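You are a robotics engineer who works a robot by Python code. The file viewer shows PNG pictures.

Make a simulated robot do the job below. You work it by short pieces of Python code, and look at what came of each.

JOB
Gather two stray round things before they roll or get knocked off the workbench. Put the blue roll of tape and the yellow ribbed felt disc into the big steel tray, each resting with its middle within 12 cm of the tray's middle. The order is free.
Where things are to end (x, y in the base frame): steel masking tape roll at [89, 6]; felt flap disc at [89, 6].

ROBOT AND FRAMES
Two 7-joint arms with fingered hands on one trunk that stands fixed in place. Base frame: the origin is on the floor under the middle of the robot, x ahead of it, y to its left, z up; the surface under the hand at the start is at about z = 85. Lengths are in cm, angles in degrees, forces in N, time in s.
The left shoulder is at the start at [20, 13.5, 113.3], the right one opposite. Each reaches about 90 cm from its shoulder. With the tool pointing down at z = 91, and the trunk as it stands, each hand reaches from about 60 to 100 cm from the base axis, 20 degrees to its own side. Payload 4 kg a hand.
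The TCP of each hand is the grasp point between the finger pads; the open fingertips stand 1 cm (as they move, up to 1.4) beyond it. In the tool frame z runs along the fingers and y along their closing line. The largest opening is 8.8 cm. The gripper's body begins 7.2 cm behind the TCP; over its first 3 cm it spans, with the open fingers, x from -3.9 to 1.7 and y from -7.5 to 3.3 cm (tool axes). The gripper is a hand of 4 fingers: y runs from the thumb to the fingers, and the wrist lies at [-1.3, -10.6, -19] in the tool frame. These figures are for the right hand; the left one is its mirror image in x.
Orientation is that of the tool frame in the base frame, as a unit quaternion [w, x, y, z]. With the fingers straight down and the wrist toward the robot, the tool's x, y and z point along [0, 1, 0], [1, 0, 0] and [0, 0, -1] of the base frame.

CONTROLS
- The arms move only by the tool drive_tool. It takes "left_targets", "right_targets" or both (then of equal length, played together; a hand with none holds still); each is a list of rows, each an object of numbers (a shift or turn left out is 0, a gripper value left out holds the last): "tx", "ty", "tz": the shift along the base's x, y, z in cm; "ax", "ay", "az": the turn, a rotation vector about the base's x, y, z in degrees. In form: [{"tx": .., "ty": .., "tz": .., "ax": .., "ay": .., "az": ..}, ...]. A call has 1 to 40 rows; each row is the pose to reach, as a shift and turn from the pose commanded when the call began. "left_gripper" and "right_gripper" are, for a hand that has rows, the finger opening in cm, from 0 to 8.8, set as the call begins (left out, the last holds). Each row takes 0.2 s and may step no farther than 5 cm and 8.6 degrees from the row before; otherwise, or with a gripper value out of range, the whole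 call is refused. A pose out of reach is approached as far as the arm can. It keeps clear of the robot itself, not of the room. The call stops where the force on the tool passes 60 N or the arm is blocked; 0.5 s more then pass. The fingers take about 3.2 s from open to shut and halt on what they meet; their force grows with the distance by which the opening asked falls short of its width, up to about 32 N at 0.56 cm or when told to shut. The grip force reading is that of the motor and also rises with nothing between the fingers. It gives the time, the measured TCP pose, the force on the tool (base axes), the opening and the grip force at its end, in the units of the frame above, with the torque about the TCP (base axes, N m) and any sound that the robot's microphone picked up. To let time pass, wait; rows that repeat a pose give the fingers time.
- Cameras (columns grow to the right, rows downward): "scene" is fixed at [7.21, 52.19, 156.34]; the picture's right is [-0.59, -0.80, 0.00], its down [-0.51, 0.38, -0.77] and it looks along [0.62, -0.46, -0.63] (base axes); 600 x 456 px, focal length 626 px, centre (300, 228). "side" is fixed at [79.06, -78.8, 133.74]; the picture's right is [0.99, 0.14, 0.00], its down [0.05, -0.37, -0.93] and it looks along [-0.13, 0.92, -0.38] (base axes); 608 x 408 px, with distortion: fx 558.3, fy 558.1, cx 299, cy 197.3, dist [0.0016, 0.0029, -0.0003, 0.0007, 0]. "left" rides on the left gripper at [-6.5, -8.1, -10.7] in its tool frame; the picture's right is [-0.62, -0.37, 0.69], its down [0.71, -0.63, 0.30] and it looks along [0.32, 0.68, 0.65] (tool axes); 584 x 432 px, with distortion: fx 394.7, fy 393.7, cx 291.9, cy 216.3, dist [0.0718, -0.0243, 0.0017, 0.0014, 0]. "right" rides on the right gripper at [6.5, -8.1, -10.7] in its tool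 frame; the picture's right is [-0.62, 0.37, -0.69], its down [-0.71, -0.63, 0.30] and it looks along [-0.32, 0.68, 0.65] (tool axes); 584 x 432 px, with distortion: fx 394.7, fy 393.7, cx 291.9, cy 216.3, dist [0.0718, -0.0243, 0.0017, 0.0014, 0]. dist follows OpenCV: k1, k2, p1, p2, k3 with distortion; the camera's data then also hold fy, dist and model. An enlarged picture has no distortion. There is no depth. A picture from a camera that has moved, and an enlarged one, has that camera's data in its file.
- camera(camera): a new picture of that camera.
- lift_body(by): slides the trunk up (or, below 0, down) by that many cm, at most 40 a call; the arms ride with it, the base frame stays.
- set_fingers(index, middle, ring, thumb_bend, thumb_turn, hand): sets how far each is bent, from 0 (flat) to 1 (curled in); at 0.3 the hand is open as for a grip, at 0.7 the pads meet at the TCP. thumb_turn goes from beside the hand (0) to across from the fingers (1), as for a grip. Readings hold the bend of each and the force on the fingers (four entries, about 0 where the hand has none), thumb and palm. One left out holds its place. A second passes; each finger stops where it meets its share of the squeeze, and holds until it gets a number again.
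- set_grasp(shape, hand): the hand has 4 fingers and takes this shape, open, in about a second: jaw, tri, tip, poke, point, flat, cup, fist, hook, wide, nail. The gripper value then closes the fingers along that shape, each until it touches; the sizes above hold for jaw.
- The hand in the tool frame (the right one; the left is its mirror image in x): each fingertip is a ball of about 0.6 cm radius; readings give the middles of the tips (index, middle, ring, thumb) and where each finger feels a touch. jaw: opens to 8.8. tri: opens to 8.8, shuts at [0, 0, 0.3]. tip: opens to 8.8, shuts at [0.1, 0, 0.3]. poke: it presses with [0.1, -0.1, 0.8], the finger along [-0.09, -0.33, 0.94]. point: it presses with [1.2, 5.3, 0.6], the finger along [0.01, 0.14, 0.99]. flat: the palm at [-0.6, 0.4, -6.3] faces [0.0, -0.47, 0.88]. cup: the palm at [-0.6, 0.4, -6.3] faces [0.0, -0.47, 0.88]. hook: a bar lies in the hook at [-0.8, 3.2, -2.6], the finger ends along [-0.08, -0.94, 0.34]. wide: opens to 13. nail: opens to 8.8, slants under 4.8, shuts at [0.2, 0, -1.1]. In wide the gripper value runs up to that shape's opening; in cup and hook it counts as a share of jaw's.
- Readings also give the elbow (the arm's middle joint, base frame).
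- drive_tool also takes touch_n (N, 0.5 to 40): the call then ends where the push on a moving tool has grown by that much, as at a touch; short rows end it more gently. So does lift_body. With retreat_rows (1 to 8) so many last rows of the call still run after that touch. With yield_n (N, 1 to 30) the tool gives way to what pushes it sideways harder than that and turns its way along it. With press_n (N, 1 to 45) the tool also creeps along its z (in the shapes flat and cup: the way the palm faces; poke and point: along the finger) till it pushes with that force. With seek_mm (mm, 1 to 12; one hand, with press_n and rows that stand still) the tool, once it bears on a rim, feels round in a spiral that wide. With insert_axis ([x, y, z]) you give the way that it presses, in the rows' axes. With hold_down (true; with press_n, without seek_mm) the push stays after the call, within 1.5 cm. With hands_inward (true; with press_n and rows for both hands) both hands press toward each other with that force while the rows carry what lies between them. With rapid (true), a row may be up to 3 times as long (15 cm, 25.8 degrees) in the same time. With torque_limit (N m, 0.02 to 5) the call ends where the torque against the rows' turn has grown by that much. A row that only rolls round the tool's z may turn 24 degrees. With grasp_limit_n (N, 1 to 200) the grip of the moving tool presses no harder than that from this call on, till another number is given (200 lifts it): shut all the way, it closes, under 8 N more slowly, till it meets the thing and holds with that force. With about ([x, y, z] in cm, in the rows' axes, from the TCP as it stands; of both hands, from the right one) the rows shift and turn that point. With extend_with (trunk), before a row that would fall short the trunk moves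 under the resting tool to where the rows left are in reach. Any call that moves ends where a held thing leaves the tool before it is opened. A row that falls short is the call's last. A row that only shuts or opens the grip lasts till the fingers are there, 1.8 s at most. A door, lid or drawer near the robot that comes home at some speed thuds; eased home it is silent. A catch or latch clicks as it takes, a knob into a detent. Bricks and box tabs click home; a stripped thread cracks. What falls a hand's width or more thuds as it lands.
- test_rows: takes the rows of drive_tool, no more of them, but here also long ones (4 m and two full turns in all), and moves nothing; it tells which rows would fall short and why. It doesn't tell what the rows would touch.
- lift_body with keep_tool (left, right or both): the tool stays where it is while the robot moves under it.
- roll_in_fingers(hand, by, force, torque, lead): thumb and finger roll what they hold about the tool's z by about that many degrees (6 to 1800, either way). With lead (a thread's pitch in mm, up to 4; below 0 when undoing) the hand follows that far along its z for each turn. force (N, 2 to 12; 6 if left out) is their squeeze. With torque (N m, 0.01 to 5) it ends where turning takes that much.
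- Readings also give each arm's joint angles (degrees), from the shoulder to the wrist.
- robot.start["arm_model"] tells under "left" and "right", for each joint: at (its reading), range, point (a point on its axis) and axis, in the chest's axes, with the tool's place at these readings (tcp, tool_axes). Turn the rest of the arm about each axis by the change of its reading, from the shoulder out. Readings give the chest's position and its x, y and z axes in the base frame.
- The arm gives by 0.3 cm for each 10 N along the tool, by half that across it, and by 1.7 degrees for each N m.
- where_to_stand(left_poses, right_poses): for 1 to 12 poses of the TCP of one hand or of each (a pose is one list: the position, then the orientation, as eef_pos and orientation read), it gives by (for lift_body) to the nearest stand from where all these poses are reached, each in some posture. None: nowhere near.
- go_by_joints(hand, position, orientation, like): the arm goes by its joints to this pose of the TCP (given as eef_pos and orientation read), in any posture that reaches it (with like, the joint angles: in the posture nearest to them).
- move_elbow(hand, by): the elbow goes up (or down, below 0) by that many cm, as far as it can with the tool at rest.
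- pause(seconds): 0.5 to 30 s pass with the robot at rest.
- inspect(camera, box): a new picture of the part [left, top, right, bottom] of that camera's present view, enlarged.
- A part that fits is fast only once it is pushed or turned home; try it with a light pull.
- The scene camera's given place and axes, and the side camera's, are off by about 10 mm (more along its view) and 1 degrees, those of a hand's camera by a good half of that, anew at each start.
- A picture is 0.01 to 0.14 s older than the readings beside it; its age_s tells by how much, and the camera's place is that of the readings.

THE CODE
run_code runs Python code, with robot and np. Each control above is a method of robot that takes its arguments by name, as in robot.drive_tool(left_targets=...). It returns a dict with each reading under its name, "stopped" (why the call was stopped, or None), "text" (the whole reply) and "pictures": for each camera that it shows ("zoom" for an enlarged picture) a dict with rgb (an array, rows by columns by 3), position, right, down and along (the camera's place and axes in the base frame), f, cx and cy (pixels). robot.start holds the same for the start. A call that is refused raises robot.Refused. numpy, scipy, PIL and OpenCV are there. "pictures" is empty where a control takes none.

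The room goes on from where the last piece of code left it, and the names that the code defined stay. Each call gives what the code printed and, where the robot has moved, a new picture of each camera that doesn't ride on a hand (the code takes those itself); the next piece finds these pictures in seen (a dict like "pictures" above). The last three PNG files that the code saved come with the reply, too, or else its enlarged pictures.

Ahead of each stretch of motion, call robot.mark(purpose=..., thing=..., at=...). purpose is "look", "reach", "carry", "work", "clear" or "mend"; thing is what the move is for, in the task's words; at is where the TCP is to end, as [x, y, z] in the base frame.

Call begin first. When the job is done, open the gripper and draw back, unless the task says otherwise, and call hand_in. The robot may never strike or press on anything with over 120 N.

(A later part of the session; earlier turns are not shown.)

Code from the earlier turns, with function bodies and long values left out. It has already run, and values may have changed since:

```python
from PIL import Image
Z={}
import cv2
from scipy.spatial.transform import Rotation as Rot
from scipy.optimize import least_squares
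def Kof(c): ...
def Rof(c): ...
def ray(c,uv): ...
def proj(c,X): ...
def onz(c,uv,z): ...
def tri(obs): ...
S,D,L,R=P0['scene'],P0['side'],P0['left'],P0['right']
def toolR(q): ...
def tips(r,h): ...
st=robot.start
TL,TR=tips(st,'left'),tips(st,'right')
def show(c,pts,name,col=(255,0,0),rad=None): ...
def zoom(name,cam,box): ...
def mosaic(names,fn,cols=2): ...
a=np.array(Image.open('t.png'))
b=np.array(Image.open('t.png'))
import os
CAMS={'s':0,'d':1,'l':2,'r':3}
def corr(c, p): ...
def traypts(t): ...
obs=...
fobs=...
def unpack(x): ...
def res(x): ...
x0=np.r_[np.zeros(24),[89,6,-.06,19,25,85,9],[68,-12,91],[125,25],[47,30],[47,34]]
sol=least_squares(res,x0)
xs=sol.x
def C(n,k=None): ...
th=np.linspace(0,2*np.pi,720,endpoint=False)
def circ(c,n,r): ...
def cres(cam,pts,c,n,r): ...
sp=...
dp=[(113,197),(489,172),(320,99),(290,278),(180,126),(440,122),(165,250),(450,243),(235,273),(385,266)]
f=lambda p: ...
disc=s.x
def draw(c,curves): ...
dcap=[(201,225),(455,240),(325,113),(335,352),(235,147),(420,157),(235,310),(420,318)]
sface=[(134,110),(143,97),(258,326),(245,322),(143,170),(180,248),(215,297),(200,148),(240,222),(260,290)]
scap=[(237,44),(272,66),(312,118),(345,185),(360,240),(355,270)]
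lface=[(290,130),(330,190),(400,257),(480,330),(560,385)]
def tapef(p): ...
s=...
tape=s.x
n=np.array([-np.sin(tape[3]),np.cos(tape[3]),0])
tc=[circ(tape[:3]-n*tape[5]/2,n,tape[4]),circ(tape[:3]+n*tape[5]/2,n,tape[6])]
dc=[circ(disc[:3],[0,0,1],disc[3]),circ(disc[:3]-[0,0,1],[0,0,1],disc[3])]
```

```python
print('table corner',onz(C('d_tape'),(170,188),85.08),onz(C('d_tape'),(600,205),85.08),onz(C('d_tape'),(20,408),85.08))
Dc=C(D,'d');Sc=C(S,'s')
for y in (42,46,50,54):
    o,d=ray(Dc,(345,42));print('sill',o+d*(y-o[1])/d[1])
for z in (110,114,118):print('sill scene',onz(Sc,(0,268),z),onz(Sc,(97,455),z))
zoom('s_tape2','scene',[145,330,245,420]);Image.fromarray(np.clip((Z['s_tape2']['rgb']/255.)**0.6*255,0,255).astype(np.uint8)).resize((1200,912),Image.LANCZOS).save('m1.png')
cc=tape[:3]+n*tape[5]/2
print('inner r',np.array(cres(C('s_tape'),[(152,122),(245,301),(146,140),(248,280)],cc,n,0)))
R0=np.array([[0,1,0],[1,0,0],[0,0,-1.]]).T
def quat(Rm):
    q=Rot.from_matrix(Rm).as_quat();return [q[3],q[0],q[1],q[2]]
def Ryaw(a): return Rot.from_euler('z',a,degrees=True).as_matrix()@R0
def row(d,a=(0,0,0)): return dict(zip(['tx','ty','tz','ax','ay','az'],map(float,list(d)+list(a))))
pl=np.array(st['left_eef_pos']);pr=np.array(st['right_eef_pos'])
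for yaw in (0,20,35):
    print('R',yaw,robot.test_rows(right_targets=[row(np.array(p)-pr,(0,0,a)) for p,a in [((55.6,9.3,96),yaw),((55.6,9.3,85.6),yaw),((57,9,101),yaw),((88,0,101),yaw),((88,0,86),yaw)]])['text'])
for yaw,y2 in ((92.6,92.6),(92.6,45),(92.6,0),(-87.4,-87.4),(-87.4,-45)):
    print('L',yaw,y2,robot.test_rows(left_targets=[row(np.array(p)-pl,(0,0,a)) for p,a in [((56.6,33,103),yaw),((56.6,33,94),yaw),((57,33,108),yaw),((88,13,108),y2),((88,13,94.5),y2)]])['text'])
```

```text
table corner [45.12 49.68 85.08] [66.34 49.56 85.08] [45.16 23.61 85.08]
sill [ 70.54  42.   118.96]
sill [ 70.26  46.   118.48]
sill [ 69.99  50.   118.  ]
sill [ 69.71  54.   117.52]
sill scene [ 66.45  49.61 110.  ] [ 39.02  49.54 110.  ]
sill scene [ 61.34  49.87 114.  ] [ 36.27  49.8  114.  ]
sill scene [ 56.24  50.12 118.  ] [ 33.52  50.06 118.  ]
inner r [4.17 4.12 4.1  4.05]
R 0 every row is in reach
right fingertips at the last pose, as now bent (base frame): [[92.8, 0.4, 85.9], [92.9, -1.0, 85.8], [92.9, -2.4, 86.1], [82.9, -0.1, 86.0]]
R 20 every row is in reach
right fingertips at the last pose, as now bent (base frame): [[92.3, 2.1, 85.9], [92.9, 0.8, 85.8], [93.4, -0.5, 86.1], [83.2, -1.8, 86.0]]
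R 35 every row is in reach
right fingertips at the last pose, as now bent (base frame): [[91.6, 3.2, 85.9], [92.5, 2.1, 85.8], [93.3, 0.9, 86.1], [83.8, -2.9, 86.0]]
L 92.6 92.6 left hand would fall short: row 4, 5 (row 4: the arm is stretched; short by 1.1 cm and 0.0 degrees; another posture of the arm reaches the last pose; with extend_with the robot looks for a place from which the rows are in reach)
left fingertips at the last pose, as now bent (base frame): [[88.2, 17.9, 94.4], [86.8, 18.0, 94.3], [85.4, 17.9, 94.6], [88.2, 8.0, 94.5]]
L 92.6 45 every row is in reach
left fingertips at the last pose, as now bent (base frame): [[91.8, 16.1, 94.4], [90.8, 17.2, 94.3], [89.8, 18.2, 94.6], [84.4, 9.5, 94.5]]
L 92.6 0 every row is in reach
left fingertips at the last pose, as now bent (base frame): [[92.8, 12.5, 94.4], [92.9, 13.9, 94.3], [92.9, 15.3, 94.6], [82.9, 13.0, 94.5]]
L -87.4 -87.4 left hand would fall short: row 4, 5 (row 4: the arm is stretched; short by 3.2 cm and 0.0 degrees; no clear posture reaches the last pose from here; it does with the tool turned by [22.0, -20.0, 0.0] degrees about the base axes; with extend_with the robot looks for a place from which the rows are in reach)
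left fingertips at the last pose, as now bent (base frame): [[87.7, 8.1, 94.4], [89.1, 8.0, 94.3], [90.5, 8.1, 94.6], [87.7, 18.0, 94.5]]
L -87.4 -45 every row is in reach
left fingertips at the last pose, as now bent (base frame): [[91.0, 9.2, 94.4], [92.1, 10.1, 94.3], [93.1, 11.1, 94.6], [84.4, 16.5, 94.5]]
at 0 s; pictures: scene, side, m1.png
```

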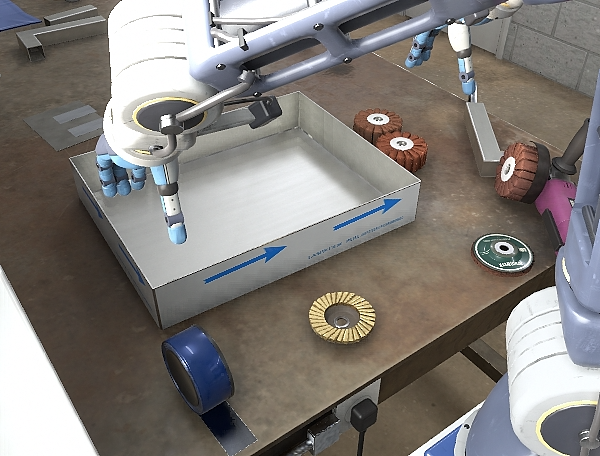

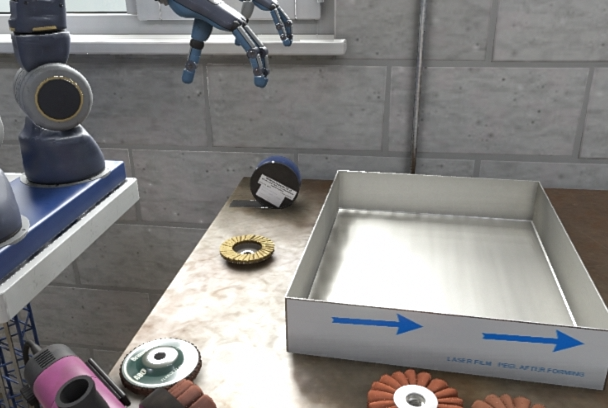

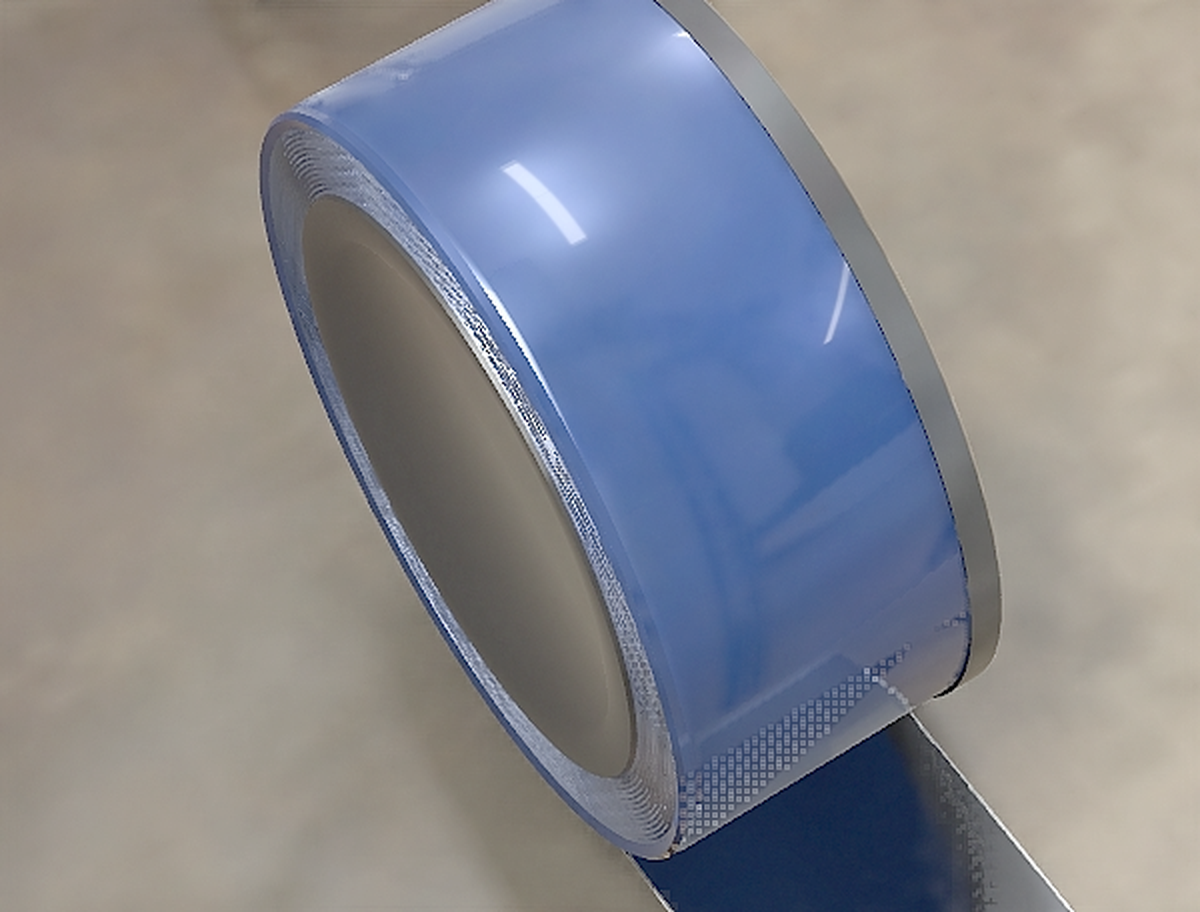

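```python
from scipy.interpolate import BSpline
cmd={'left':np.r_[pl,0.],'right':np.r_[pr,0.]}
def path(p0,ctrl,vmax=3.8,wmax=7.5,nmin=3):
    P=np.array([p0]+[np.array(c,float) for c in ctrl]);k=min(2,len(P)-1)
    t=np.r_[np.zeros(k),np.linspace(0,1,len(P)-k+1),np.ones(k)]
    Q=BSpline(t,P,k)(np.linspace(0,1,1000));dQ=np.diff(Q,axis=0)
    s=np.r_[0,np.cumsum(np.maximum(np.linalg.norm(dQ[:,:3],axis=1)/vmax,np.abs(dQ[:,3])/wmax))]
    for N in range(nmin,41):
        i=np.arange(N)+.5;v=np.minimum(1,np.minimum(i/2.5,(N-i)/3.))
        if v.sum()>=s[-1]:break
    u=np.cumsum(v)/v.sum()*s[-1]
    return np.array([np.interp(u,s,Q[:,j]) for j in range(4)]).T
def rows_for(h,W): return [row(w[:3]-cmd[h][:3],(0,0,w[3]-cmd[h][3])) for w in W]
def rep(r,h):
    print('stopped:',r['stopped'],'clock',r['clock'])
    for k in r:
        if k.startswith(h): print(' ',k,r[k])
def go(h,ctrl,grip=None,vmax=3.8,wmax=7.5,nmin=3,**kw):
    W=path(cmd[h],ctrl,vmax,wmax,nmin);rows=rows_for(h,W)
    t=robot.test_rows(**{h+'_targets':rows})['text']
    assert t.startswith('every row'),t
    if grip is not None: kw[h+'_gripper']=grip
    r=robot.drive_tool(**{h+'_targets':rows},**kw)
    cmd[h]=W[-1].copy() if r['stopped'] is None else np.r_[r[h+'_eef_pos'],W[-1][3]]
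    print(len(rows),'rows');rep(r,h);return r
yawD=20
gD=np.r_[disc[:2],0]-Ryaw(yawD)@np.array([-0.45,0,0]);print(gD)
robot.mark(purpose='reach',thing='yellow ribbed felt disc',at=[float(gD[0]),float(gD[1]),85.9])
r=robot.set_grasp(shape='wide',hand='right');rep(r,'right')
r=go('right',[(gD[0],gD[1],106,yawD),(gD[0],gD[1],91,yawD)])
zoom('s_disc1','scene',[270,230,420,360]);zoom('d_disc1','side',[185,185,305,280]);Z['r_1']=robot.camera(camera='right')['pictures']['right']
T=tips(r,'right');print(T)
tcs=[circ(t,[0,0,1],.6) for t in T]
mosaic([draw(C(k),dc[:1]+tcs) for k in ['s_disc1','d_disc1','r_1']],'m1.png')
```

```text
[55.5   9.68  0.  ]
stopped: None clock 0.9
  right_eef_pos [58.24, -7.26, 120.28]
  right_orientation [0.0, 0.708, 0.707, 0.0]
  right_contact_force [-0.7, 0.5, 0.1]
  right_moment [-0.03, -0.05, 0.0]
  right_opening 12.84
  right_gripper_force 0.0
  right_shape wide
  right_bend [0.12, 0.16, 0.15, 0.0, 1.0]
  right_finger forces [0.0, 0.1, 0.0, 0.1, 0.0, 0.0]
  right_fingertips [[0.46, 7.05, -1.15], [-0.9, 6.99, -1.01], [-2.33, 6.78, -1.25], [-0.02, -7.07, -1.2]]
  right_joint angles [-8.6, -9.9, 1.3, 124.8, -11.9, 29.1, 18.5]
  right_elbow [17.43, -13.9, 149.41]
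12 rows
stopped: None clock 4.5
  right_eef_pos [55.37, 9.55, 91.04]
  right_orientation [-0.001, 0.575, 0.818, -0.002]
  right_contact_force [0.5, -1.0, 0.1]
  right_moment [-0.01, -0.03, -0.04]
  right_opening 12.88
  right_gripper_force 0.0
  right_shape wide
  right_bend [0.13, 0.15, 0.12, 0.0, 1.0]
  right_finger forces [0.1, 0.1, 0.0, 0.0, 0.0, 0.1]
  right_fingertips [[0.44, 6.95, -1.25], [-0.89, 7.11, -1.16], [-2.29, 7.1, -1.47], [-0.02, -7.03, -1.27]]
  right_joint angles [-9.1, 37.8, 30.0, 137.4, -140.7, 37.1, 146.7]
  right_elbow [43.97, -7.88, 140.01]
  right joints allow a turn about the tool's z of [220.0, -230.0]
[[61.77 12.32 92.26]
 [62.37 11.12 92.17]
 [62.83  9.8  92.48]
 [48.77  7.15 92.34]]
at 4 s; pictures: scene, side, m1.png
```

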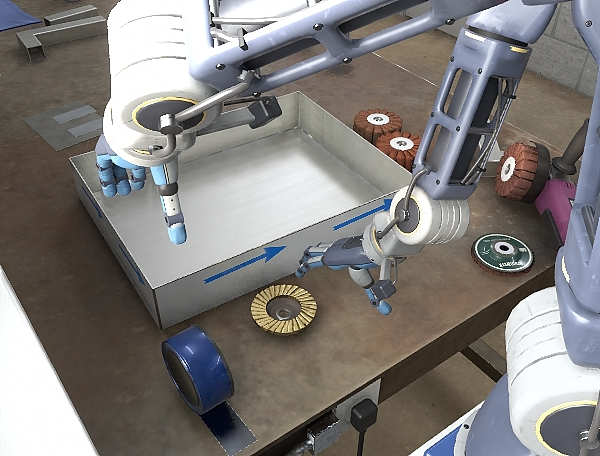

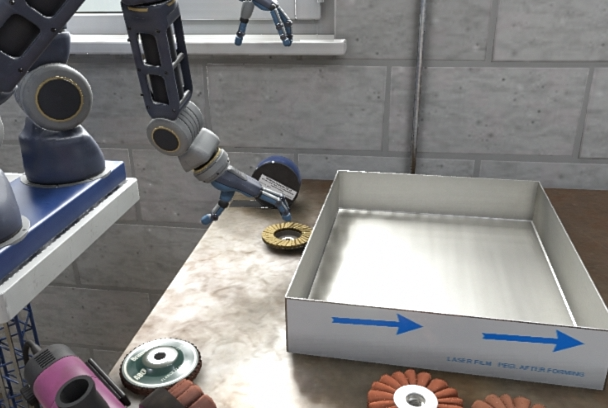

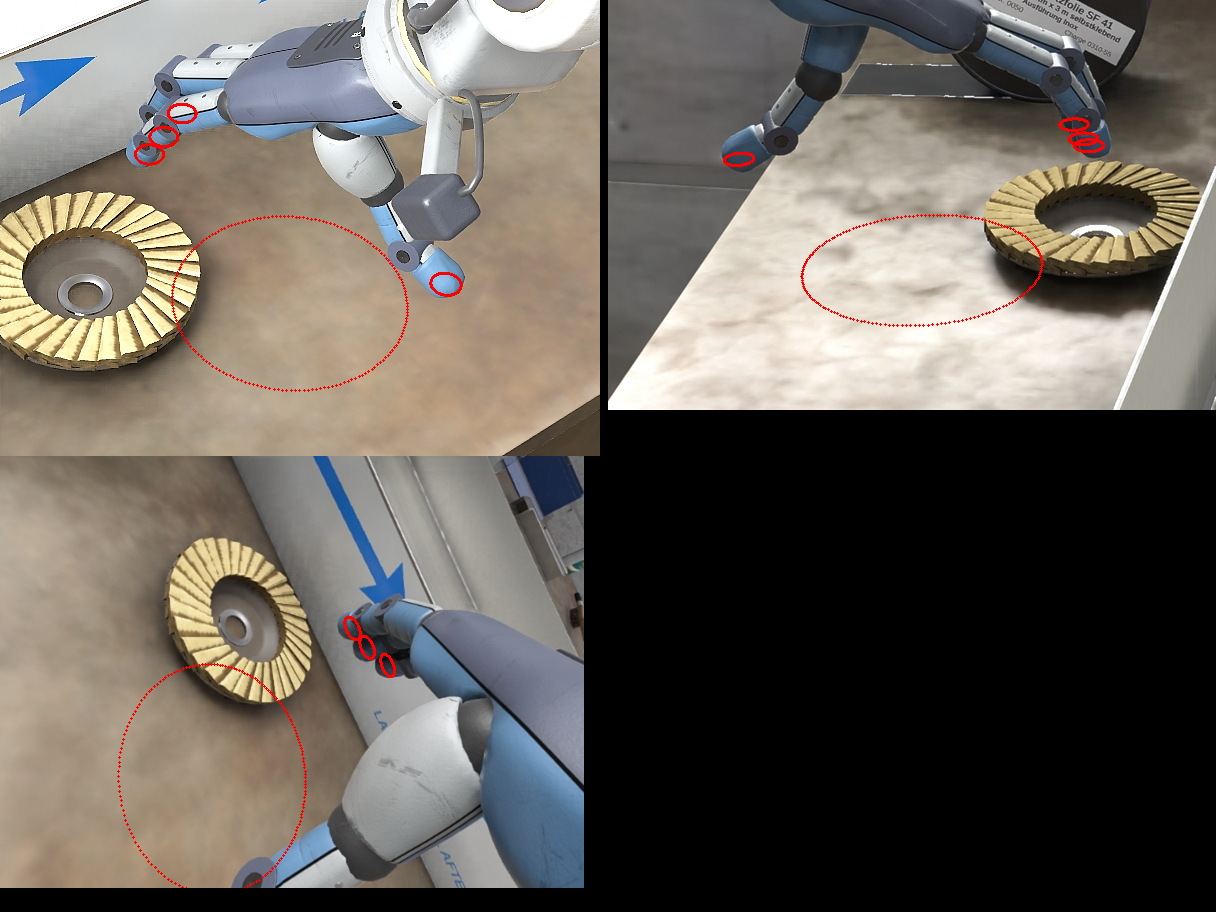

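```python
print(r['text'])
zoom('s_disc2','scene',[228,268,338,352]);zoom('d_disc2','side',[248,208,333,266]);zoom('r_disc2','right',[130,70,350,260]);zoom('s_tape3','scene',[140,310,290,456])
print(onz(C(seen['scene'],'s'),(283,308),86.7))
tp=traypts(xs[24:31]);ln=lambda a,b:np.linspace(tp[a],tp[b],400)
trc=[ln('NLt','NRt'),ln('NLb','NRb'),ln('NLt','NLb'),ln('NLt','FLt'),ln('FLt','FRt'),ln('FRt','NRt')]
mosaic(['s_disc2','d_disc2','r_disc2',draw(C('s_tape3'),tc+trc)],'m1.png')
```

```text
clock: 4.5
left_eef_pos: [54.2, 35.75, 119.73]
left_orientation: [0.0, 0.707, 0.707, -0.001]
left_contact_force: [-0.1, -0.6, 0.1]
left_moment: [0.01, -0.02, 0.01]
left_opening: 8.77
left_gripper_force: 0.0
left_shape: jaw
left_bend: [0.3, 0.3, 0.3, 0.3, 0.97]
left_finger forces: [0.0, 0.1, 0.0, 0.1, 0.0, 0.0]
left_fingertips: [[-0.51, 4.86, 0.23], [0.94, 4.99, 0.34], [2.28, 5.01, 0.05], [-0.01, -5.0, 0.07]]
left_joint angles: [42.3, -1.3, -2.6, 117.2, 38.4, 43.0, -68.7]
left_elbow: [22.17, 15.52, 149.44]
right_eef_pos: [55.37, 9.55, 91.04]
right_orientation: [-0.001, 0.575, 0.818, -0.002]
right_contact_force: [0.5, -1.0, 0.1]
right_moment: [-0.01, -0.03, -0.04]
right_opening: 12.88
right_gripper_force: 0.0
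right_shape: wide
right_bend: [0.13, 0.15, 0.12, 0.0, 1.0]
right_finger forces: [0.1, 0.1, 0.0, 0.0, 0.0, 0.1]
right_fingertips: [[0.44, 6.95, -1.25], [-0.89, 7.11, -1.16], [-2.29, 7.1, -1.47], [-0.02, -7.03, -1.27]]
right_joint angles: [-9.1, 37.8, 30.0, 137.4, -140.7, 37.1, 146.7]
right_elbow: [43.97, -7.88, 140.01]
right joints allow a turn about the tool's z of: [220.0, -230.0]
trunk travel left (down, up): [-58.8, 18.2]
chest position: [20.3, 0.07, 113.33]
chest axes: [[1.0, 0.0, -0.0013], [0.0, 1.0, -0.0003], [0.0013, 0.0003, 1.0]]
[62.06 15.62 86.7 ]
at 4 s; pictures: m1.png
```

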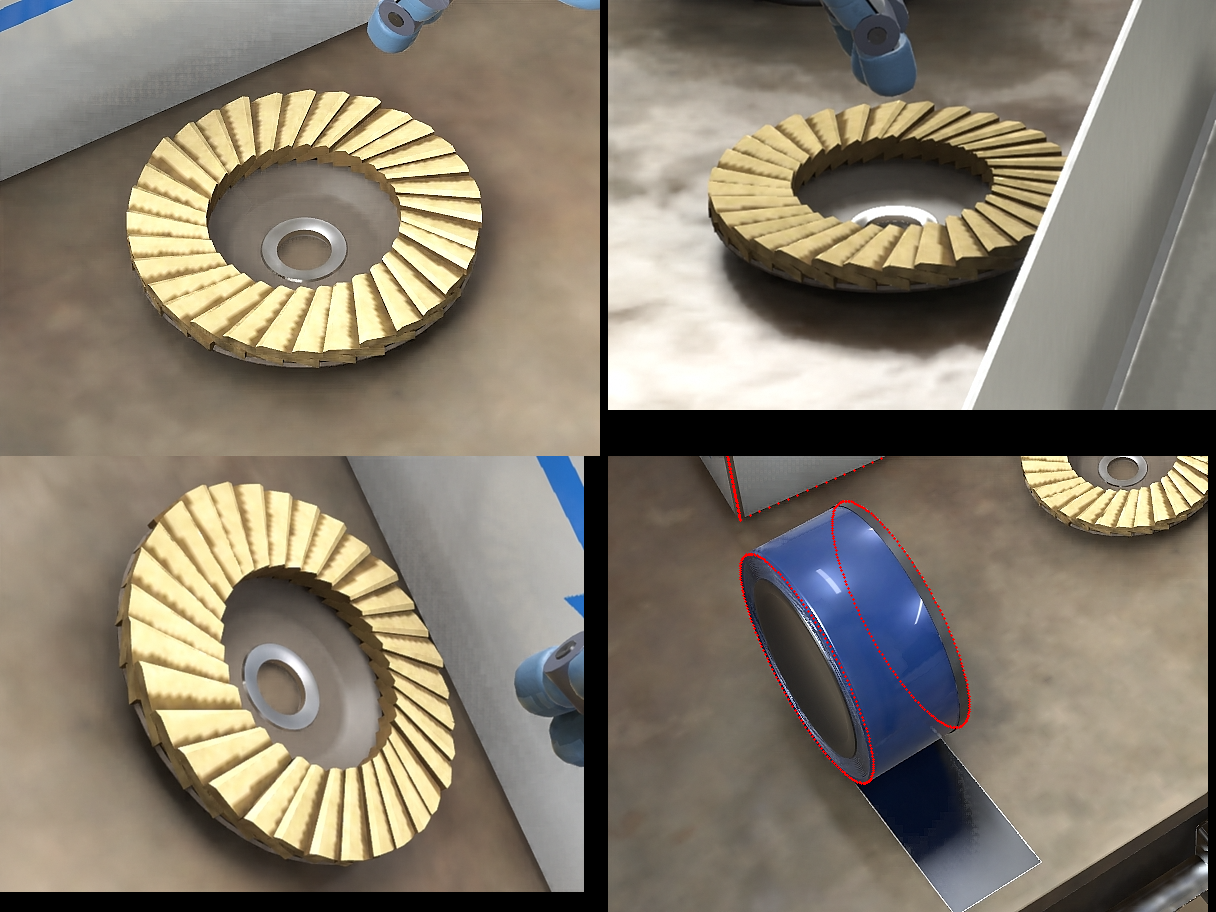

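```python
print('hole',tri([(C('s_disc2'),(304,250)),(C('d_disc2'),(287,223)),(C('r_disc2'),(281,230))]))
sp=[(127,218),(482,212),(312,90),(310,352),(165,138),(450,143),(155,288),(458,290),(225,334),(400,333),(245,96),(408,111)]
rp=[(215,28),(290,36),(372,92),(430,175),(455,275),(425,378),(350,405),(268,380),(180,305),(130,200),(133,105),(178,40)]
f=lambda p:cres(C('s_disc2'),sp,p[:3],[0,0,1],p[3])+cres(C('r_disc2'),rp,p[:3],[0,0,1],p[3])
s=least_squares(f,[62,15.6,87,5]);print('disc top',s.x,s.fun);disc=s.x
wn=np.array([np.cos(xs[26]),np.sin(xs[26]),0])
print('gap',(tp['NLb']-disc[:3])@wn-5)
for yaw in (55,65,75):
    g=np.r_[disc[:2],85.5]-Ryaw(yaw)@np.array([-0.45,0,0])
    Tt=g+np.array(r['right_fingertips']+[[-3.9,8,0],[-3.9,3.3,-7]])@Ryaw(yaw).T
    print(yaw,g,(tp['NLb']-Tt)@wn)
    W=path(cmd['right'],[(g[0]-1.5,g[1]-.5,91,yaw),(g[0],g[1],89,yaw)],vmax=2.5)
    print(W,[round(float(((tp['NLb']-(w[:3]+np.array(r['right_fingertips'])@Ryaw(w[3]).T))@wn).min()),1) for w in W])
    print(robot.test_rows(right_targets=rows_for('right',list(W)+[np.r_[g,yaw],np.r_[g[:2],101,yaw],np.array([88,1,101,20]),np.array([88,1,86,20])]))['text'])
```

```text
hole (array([62.  , 15.49, 85.3 ]), array([0.05, 0.18, 0.22]))
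disc top [62.08 15.33 86.49  5.08] [ 0.02 -0.17  0.04 -0.11  0.15 -0.08 -0.13 -0.1  -0.23 -0.09  0.15  0.03
 -0.   -0.02 -0.06 -0.07 -0.1   0.05  0.    0.03  0.21  0.25  0.14  0.09]
gap 2.1264328808678483
55 [61.71 15.58 85.5 ] [ 4.22  3.01  1.82 11.19 -0.02  2.46]
[[55.69  9.9  91.   21.4 ]
 [56.27 10.55 90.99 25.6 ]
 [57.26 11.65 90.92 32.61]
 [58.31 12.76 90.77 39.61]
 [59.48 13.92 90.48 46.61]
 [60.67 14.95 89.94 52.44]
 [61.47 15.48 89.29 54.81]
 [61.71 15.58 89.   55.  ]] [5.8, 5.3, 4.6, 4.0, 3.3, 2.6, 2.0, 1.8]
every row is in reach
right fingertips at the last pose, as now bent (base frame): [[94.3, 3.8, 87.3], [94.9, 2.5, 87.2], [95.4, 1.2, 87.5], [81.3, -1.5, 87.4]]
65 [61.67 15.52 85.5 ] [ 5.38  4.08  2.78 10.13  0.96  2.7 ]
[[55.66  9.85 91.   21.48]
 [56.12 10.38 90.99 25.91]
 [56.92 11.27 90.95 33.29]
 [57.75 12.17 90.86 40.67]
 [58.64 13.08 90.7  48.05]
 [59.62 14.03 90.42 55.44]
 [60.61 14.87 89.95 61.59]
 [61.42 15.41 89.3  64.72]
 [61.67 15.52 89.   65.  ]] [5.8, 5.5, 5.0, 4.6, 4.2, 3.9, 3.5, 3.0, 2.8]
every row is in reach
right fingertips at the last pose, as now bent (base frame): [[94.3, 3.8, 87.3], [94.9, 2.5, 87.2], [95.4, 1.2, 87.5], [81.3, -1.5, 87.4]]
75 [61.65 15.44 85.5 ] [6.58 5.25 3.88 8.98 2.12 3.08]
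[[55.62  9.81 91.   21.35]
 [55.97 10.2  90.99 25.42]
 [56.55 10.85 90.97 32.18]
 [57.16 11.51 90.93 38.95]
 [57.79 12.18 90.85 45.72]
 [58.44 12.85 90.74 52.49]
 [59.14 13.54 90.57 59.26]
 [59.92 14.26 90.29 66.03]
 [60.72 14.91 89.86 71.67]
 [61.41 15.35 89.28 74.71]
 [61.65 15.44 89.   75.  ]] [5.9, 5.6, 5.3, 5.0, 4.8, 4.7, 4.6, 4.6, 4.4, 4.1, 3.9]
every row is in reach
right fingertips at the last pose, as now bent (base frame): [[94.3, 3.8, 87.3], [94.9, 2.5, 87.2], [95.4, 1.2, 87.5], [81.3, -1.5, 87.4]]
at 4 s; pictures: scene, side
```

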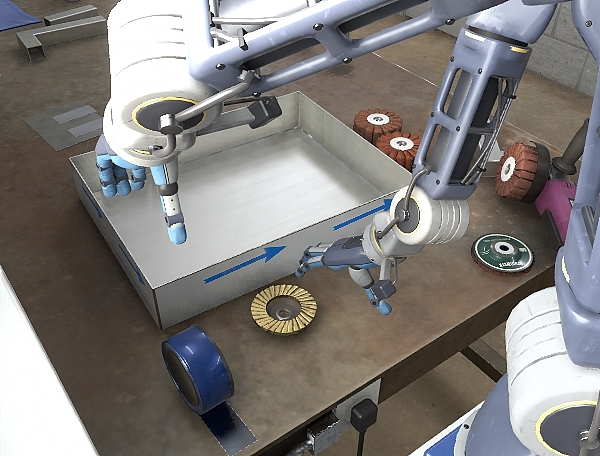

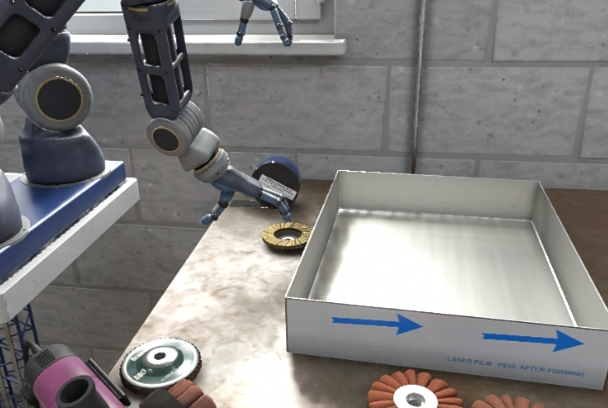

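```python
disc=np.array([62.05,15.45,86.62,5.02]);yawD=68
gD=np.r_[disc[:2],0]-Ryaw(yawD)@np.array([-0.45,0,0]);print(gD)
robot.mark(purpose='reach',thing='yellow ribbed felt disc',at=[float(gD[0]),float(gD[1]),85.8])
r=go('right',[(gD[0]-1,gD[1]-.3,91,yawD),(gD[0],gD[1],88,yawD)],grip=11.8,vmax=2.5)
dc=[circ(disc[:3],[0,0,1],disc[3])]
def lookD():
    zoom('s_disc1','scene',[215,235,365,350]);zoom('d_disc1','side',[225,190,345,272]);Z['r_1']=robot.camera(camera='right')['pictures']['right']
    T=tips(r,'right');print(T,np.linalg.norm(T[:,:2]-disc[:2],axis=1))
    tcs=[circ(t,[0,0,1],.6)[::10] for t in T]
    mosaic([draw(C(k),dc[:1]+tcs) for k in ['s_disc1','d_disc1','r_1']],'m1.png')
lookD()
```

```text
[61.63 15.62  0.  ]
10 rows
stopped: None clock 6.8
  right_eef_pos [61.6, 15.46, 88.15]
  right_orientation [0.0, 0.19, 0.982, 0.002]
  right_contact_force [-0.5, 0.3, 0.0]
  right_moment [-0.02, -0.04, 0.01]
  right_opening 11.86
  right_gripper_force 0.0
  right_shape wide
  right_bend [0.19, 0.2, 0.17, 0.0, 1.0]
  right_finger forces [0.1, 0.1, 0.0, 0.0, 0.1, 0.0]
  right_fingertips [[0.55, 6.36, -0.74], [-0.86, 6.55, -0.56], [-2.26, 6.59, -0.85], [-0.02, -6.52, -0.86]]
  right_joint angles [5.9, 55.1, 40.8, 114.2, -153.3, 6.3, 98.2]
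  right_elbow [51.26, -14.15, 131.73]
  right joints allow a turn about the tool's z of [240.0, -200.0]
[[63.46 21.56 88.92]
 [64.84 21.21 88.74]
 [66.15 20.73 89.02]
 [59.19  9.4  88.98]] [6.27 6.4  6.69 6.69]
at 7 s; pictures: scene, side, m1.png
```

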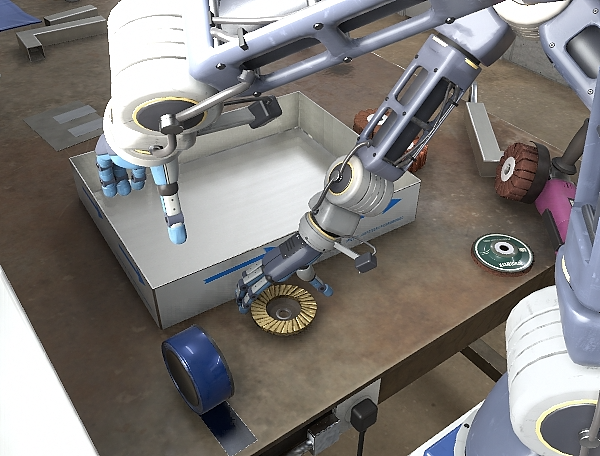

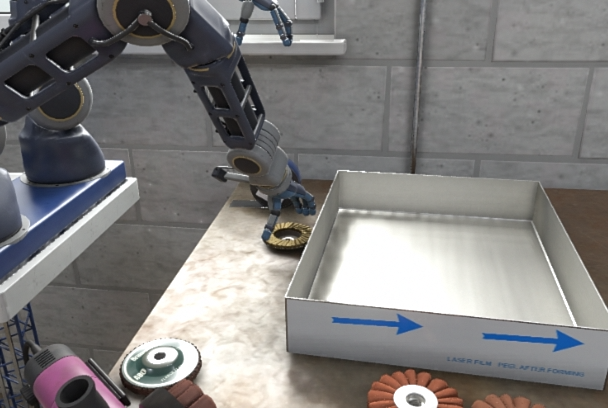

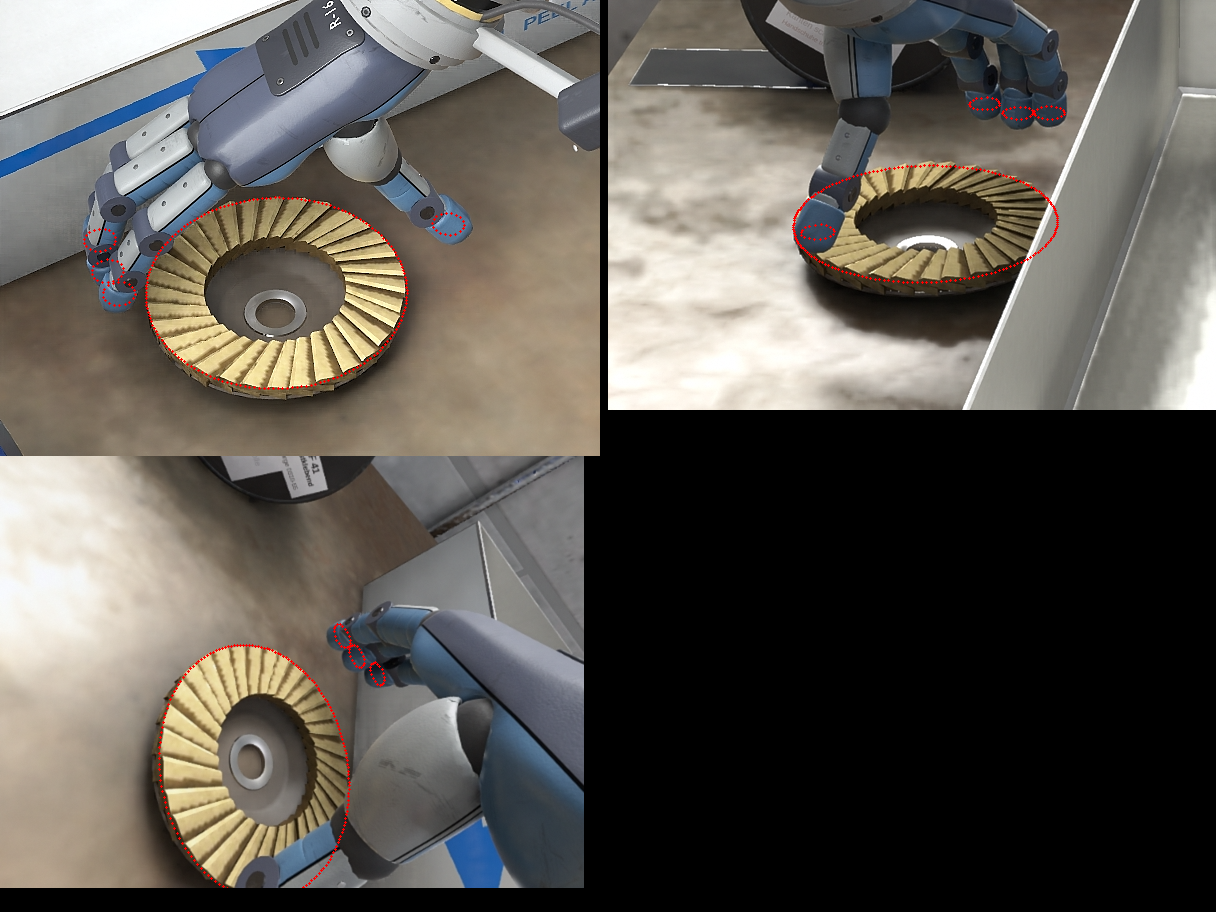

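```python
r=go('right',[(gD[0],gD[1],85.68,yawD)],vmax=1.5,touch_n=5)
assert r['stopped'] is None
r=robot.drive_tool(right_targets=[row((0,0,0))],right_gripper=8.0,grasp_limit_n=14);rep(r,'right')
lookD()
```

```text
5 rows
stopped: None clock 8.4
  right_eef_pos [61.48, 15.6, 85.64]
  right_orientation [0.0, 0.193, 0.981, 0.002]
  right_contact_force [-0.2, 0.5, 0.1]
  right_moment [0.0, 0.04, -0.01]
  right_opening 11.86
  right_gripper_force 0.1
  right_shape wide
  right_bend [0.19, 0.2, 0.17, 0.0, 1.0]
  right_finger forces [0.0, 0.0, 0.1, 0.0, 0.0, 0.0]
  right_fingertips [[0.55, 6.36, -0.74], [-0.86, 6.55, -0.56], [-2.26, 6.59, -0.85], [-0.02, -6.52, -0.86]]
  right_joint angles [7.8, 60.3, 43.5, 113.4, -143.6, 9.9, 84.8]
  right_elbow [52.6, -15.32, 128.74]
  right joints allow a turn about the tool's z of [150.0, -190.0]
stopped: None clock 9.5
  right_eef_pos [61.53, 15.55, 85.84]
  right_orientation [-0.001, 0.192, 0.981, 0.002]
  right_contact_force [-0.7, -0.9, 2.1]
  right_mean force [-0.05, 0.2, 0.98]
  right_moment [0.03, -0.03, 0.01]
  right_opening 9.82
  right_gripper_force 9.7
  right_shape wide
  right_bend [0.27, 0.29, 0.3, 0.08, 0.99]
  right_finger forces [6.3, 1.4, 1.4, 0.0, 9.8, 0.0]
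  right_fingertips [[0.53, 5.55, 0.04], [-0.86, 5.23, 0.11], [-2.33, 4.98, 0.01], [0.06, -5.62, -0.19]]
  right_touch [[0.49, 4.93, -0.94], [-0.98, 5.0, -0.31], [-2.2, 4.55, -0.46], [0.13, -5.13, -1.17]]
  right_joint angles [7.9, 60.3, 43.6, 113.5, -143.6, 9.9, 84.8]
  right_elbow [52.81, -15.64, 128.57]
  right joints allow a turn about the tool's z of [150.0, -190.0]
[[63.13 20.89 85.82]
 [64.3  20.07 85.75]
 [65.57 19.28 85.84]
 [59.36 10.37 86.01]] [5.55 5.14 5.2  5.75]
at 9 s; pictures: scene, side, m1.png
```

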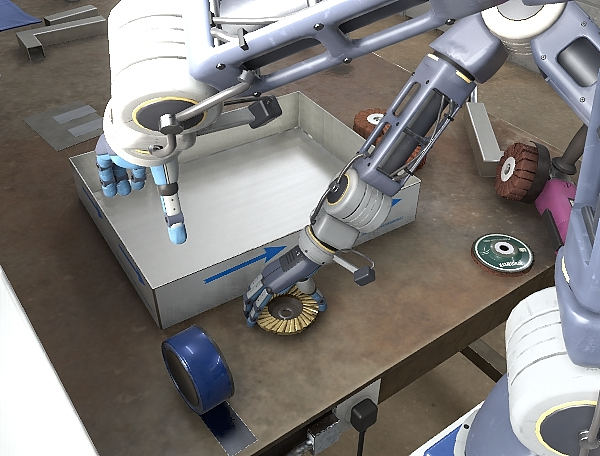

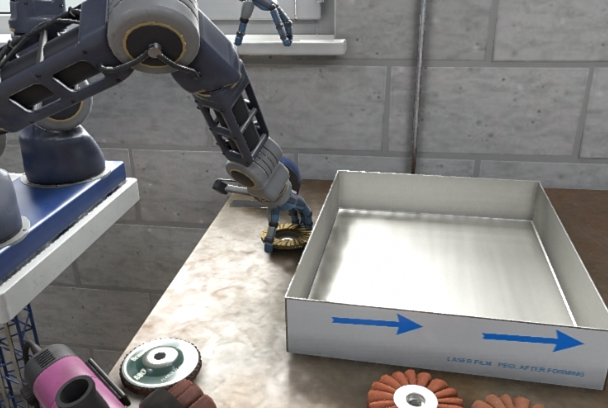

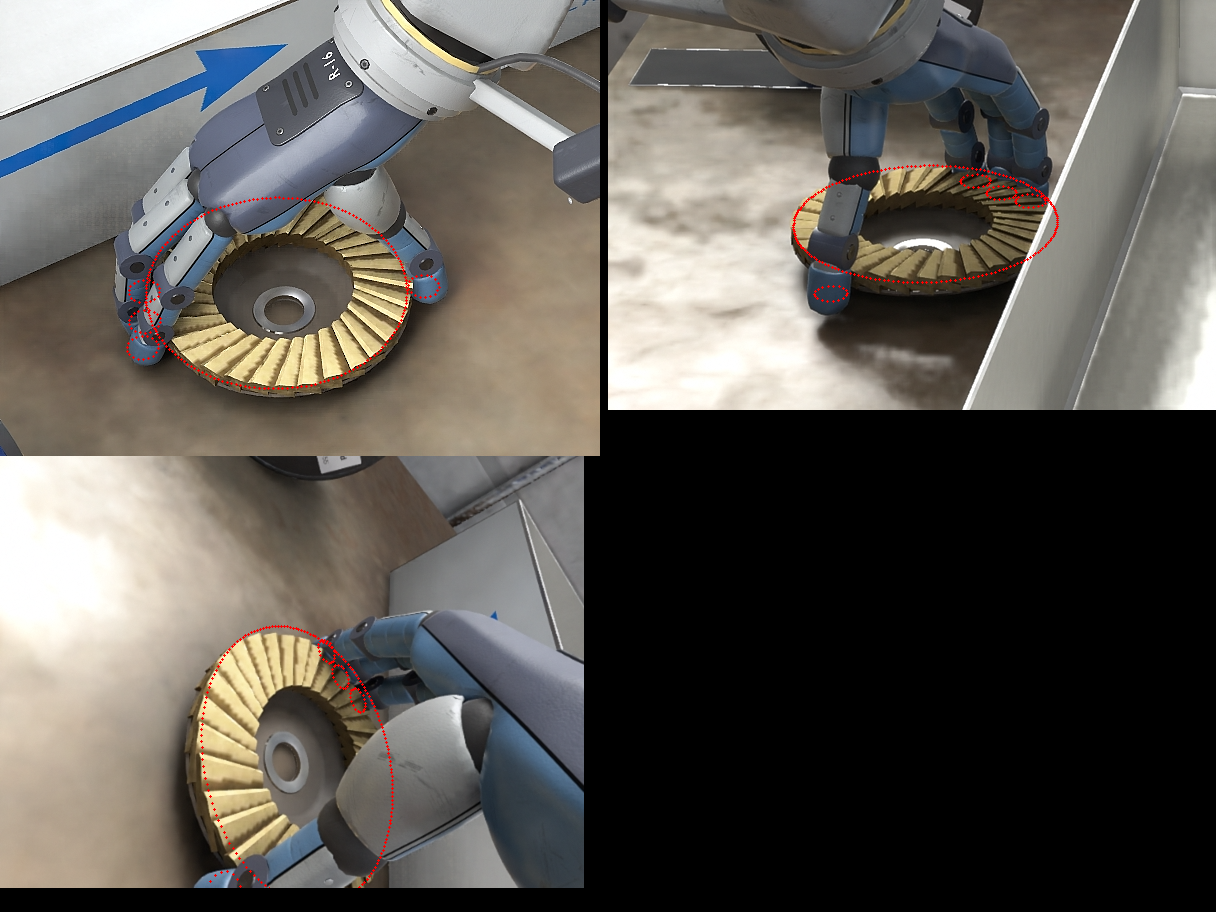

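```python
robot.mark(purpose='carry',thing='yellow ribbed felt disc',at=[88,0.8,86.1])
r=go('right',[(gD[0]-.3,gD[1],93,yawD),(gD[0],gD[1]-.8,97.5,yawD-4)],vmax=2.0)
zoom('s_disc1','scene',[190,170,390,322]);zoom('d_disc1','side',[215,130,355,225]);Z['r_1']=robot.camera(camera='right')['pictures']['right']
mosaic(['s_disc1','d_disc1','r_1'],'m1.png')
```

```text
9 rows
stopped: None clock 11.6
  right_eef_pos [61.36, 14.67, 97.71]
  right_orientation [-0.001, 0.225, 0.974, 0.002]
  right_contact_force [-1.0, 1.5, -1.1]
  right_moment [0.04, 0.04, 0.0]
  right_opening 9.41
  right_gripper_force 13.9
  right_shape wide
  right_bend [0.25, 0.29, 0.3, 0.18, 0.97]
  right_finger forces [10.4, 4.9, 4.1, 0.0, 18.7, 0.1]
  right_fingertips [[0.6, 5.52, -0.05], [-0.88, 5.23, 0.21], [-2.33, 4.98, 0.01], [-0.17, -5.59, -0.01]]
  right_touch [[0.54, 4.82, -0.73], [-0.87, 4.91, -0.25], [-2.19, 4.71, -0.31], [-0.06, -4.99, -1.1]]
  right_joint angles [2.8, 36.9, 36.0, 116.9, -129.6, -4.4, 88.5]
  right_elbow [44.19, -12.37, 140.37]
  right joints allow a turn about the tool's z of [240.0, -190.0]
at 12 s; pictures: scene, side, m1.png
```

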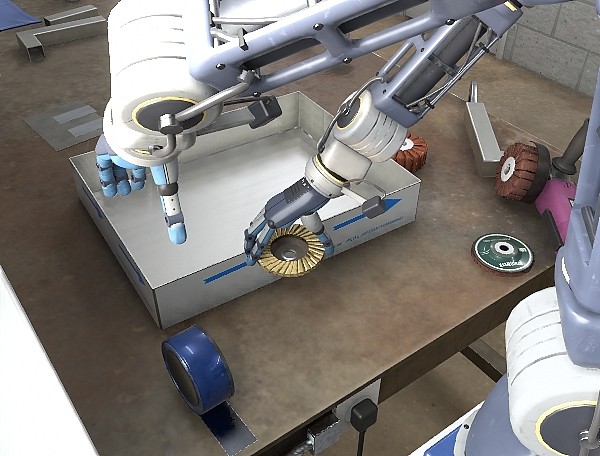

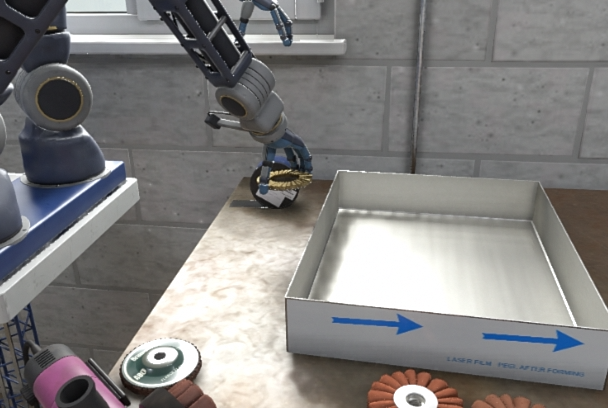

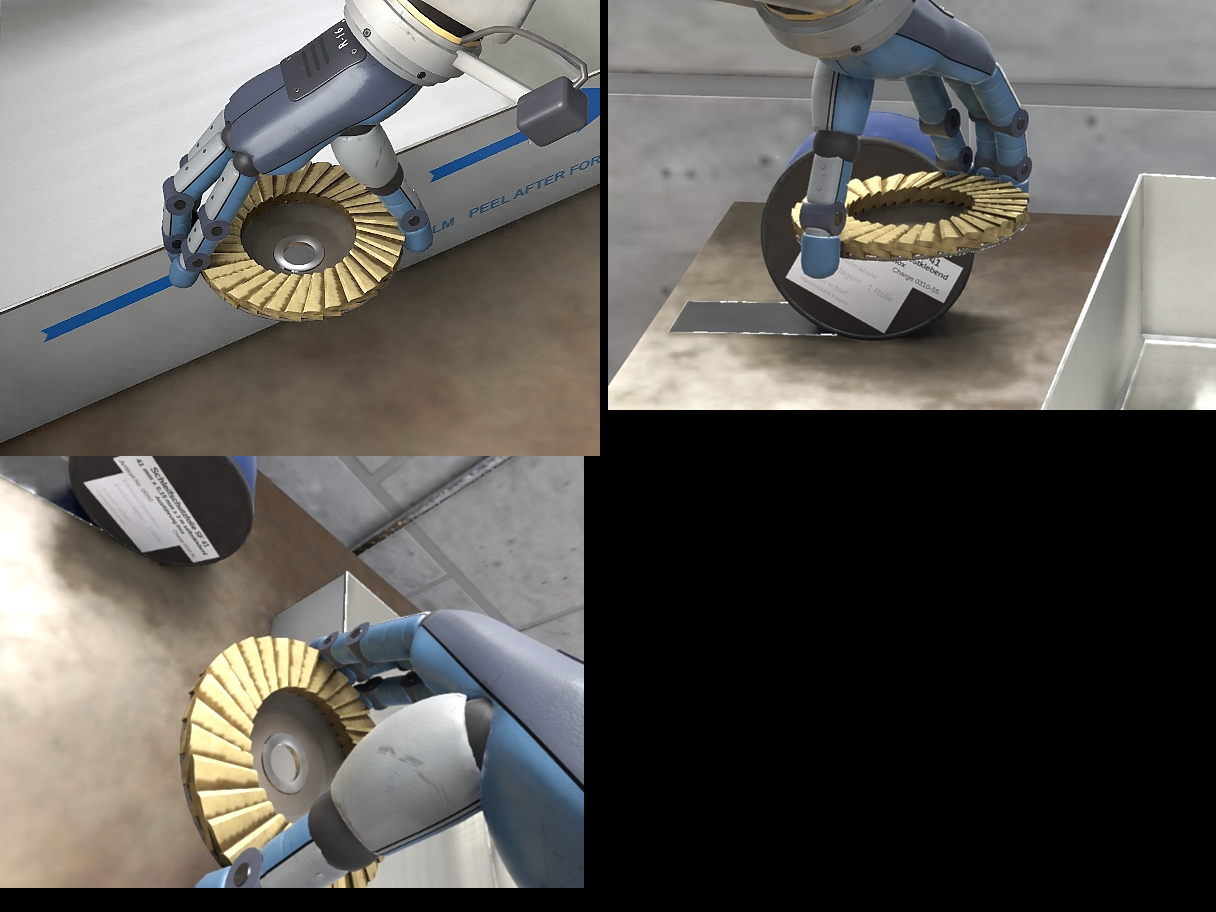

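```python
ctrl=[(72,9,99,52),(88,0.8,98,35),(88,0.8,87.3,35)]
print(path(cmd['right'],ctrl,3.0))
r=go('right',ctrl,vmax=3.0)
assert r['stopped'] is None and r['right_finger forces'][4]>3
r=go('right',[(88,0.8,85.95,35)],vmax=1.0,touch_n=3)
zoom('s_disc1','scene',[170,90,340,220]);zoom('d_disc1','side',[350,205,500,305]);Z['r_1']=robot.camera(camera='right')['pictures']['right']
mosaic(['s_disc1','d_disc1','r_1'],'m1.png')
```

```text
[[62.12 14.55 97.57 63.44]
 [63.57 13.73 97.77 61.76]
 [66.   12.39 98.05 58.98]
 [68.44 11.04 98.29 56.21]
 [70.89  9.71 98.47 53.45]
 [73.35  8.39 98.58 50.72]
 [75.82  7.07 98.62 48.  ]
 [78.3   5.78 98.58 45.32]
 [80.78  4.5  98.43 42.68]
 [83.19  3.27 97.76 40.12]
 [85.29  2.19 96.3  37.88]
 [86.79  1.42 94.09 36.29]
 [87.62  0.99 91.46 35.4 ]
 [87.93  0.83 89.16 35.07]
 [88.    0.8  87.77 35.  ]
 [88.    0.8  87.3  35.  ]]
16 rows
stopped: None clock 15.1
  right_eef_pos [87.87, 0.64, 87.38]
  right_orientation [-0.002, 0.462, 0.887, -0.002]
  right_contact_force [-0.3, -0.7, -0.4]
  right_moment [0.01, 0.0, -0.01]
  right_opening 9.58
  right_gripper_force 13.6
  right_shape wide
  right_bend [0.27, 0.29, 0.31, 0.15, 0.97]
  right_finger forces [9.4, 4.1, 5.1, 0.1, 17.9, 0.1]
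  right_fingertips [[0.48, 5.4, 0.01], [-0.88, 5.23, 0.21], [-2.33, 4.98, 0.01], [-0.01, -5.45, -0.1]]
  right_touch [[0.55, 4.83, -0.8], [-0.87, 4.88, -0.11], [-2.18, 4.52, -0.37], [-0.05, -5.02, -1.2]]
  right_joint angles [-5.4, 64.8, 2.6, 67.5, -134.1, -20.7, 111.2]
  right_elbow [54.13, -10.04, 125.44]
  right joints allow a turn about the tool's z of [50.0, -40.0]
4 rows
stopped: stopped in row 4 (right hand): the force on the tool changed by as much as was asked; the commanded pose now lies on the row's line, as far along as the tool got clock 16.7
  right_eef_pos [88.02, 0.75, 86.34]
  right_orientation [0.0, 0.462, 0.887, -0.001]
  right_contact_force [0.0, -0.1, 1.1]
  right_moment [-0.01, 0.02, 0.01]
  right_opening 9.52
  right_gripper_force 13.9
  right_shape wide
  right_bend [0.27, 0.29, 0.31, 0.15, 0.97]
  right_finger forces [9.1, 4.0, 5.1, 0.1, 17.6, 0.1]
  right_fingertips [[0.48, 5.4, 0.01], [-0.88, 5.23, 0.21], [-2.32, 4.9, 0.07], [0.07, -5.64, -0.22]]
  right_touch [[0.48, 4.97, -0.85], [-0.81, 4.92, -0.12], [-2.18, 4.63, -0.33], [0.0, -5.07, -1.03]]
  right_joint angles [-5.0, 66.0, 3.3, 67.3, -133.4, -19.7, 109.8]
  right_elbow [54.29, -10.13, 124.86]
  right joints allow a turn about the tool's z of [50.0, -40.0]
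at 17 s; pictures: scene, side, m1.png
```

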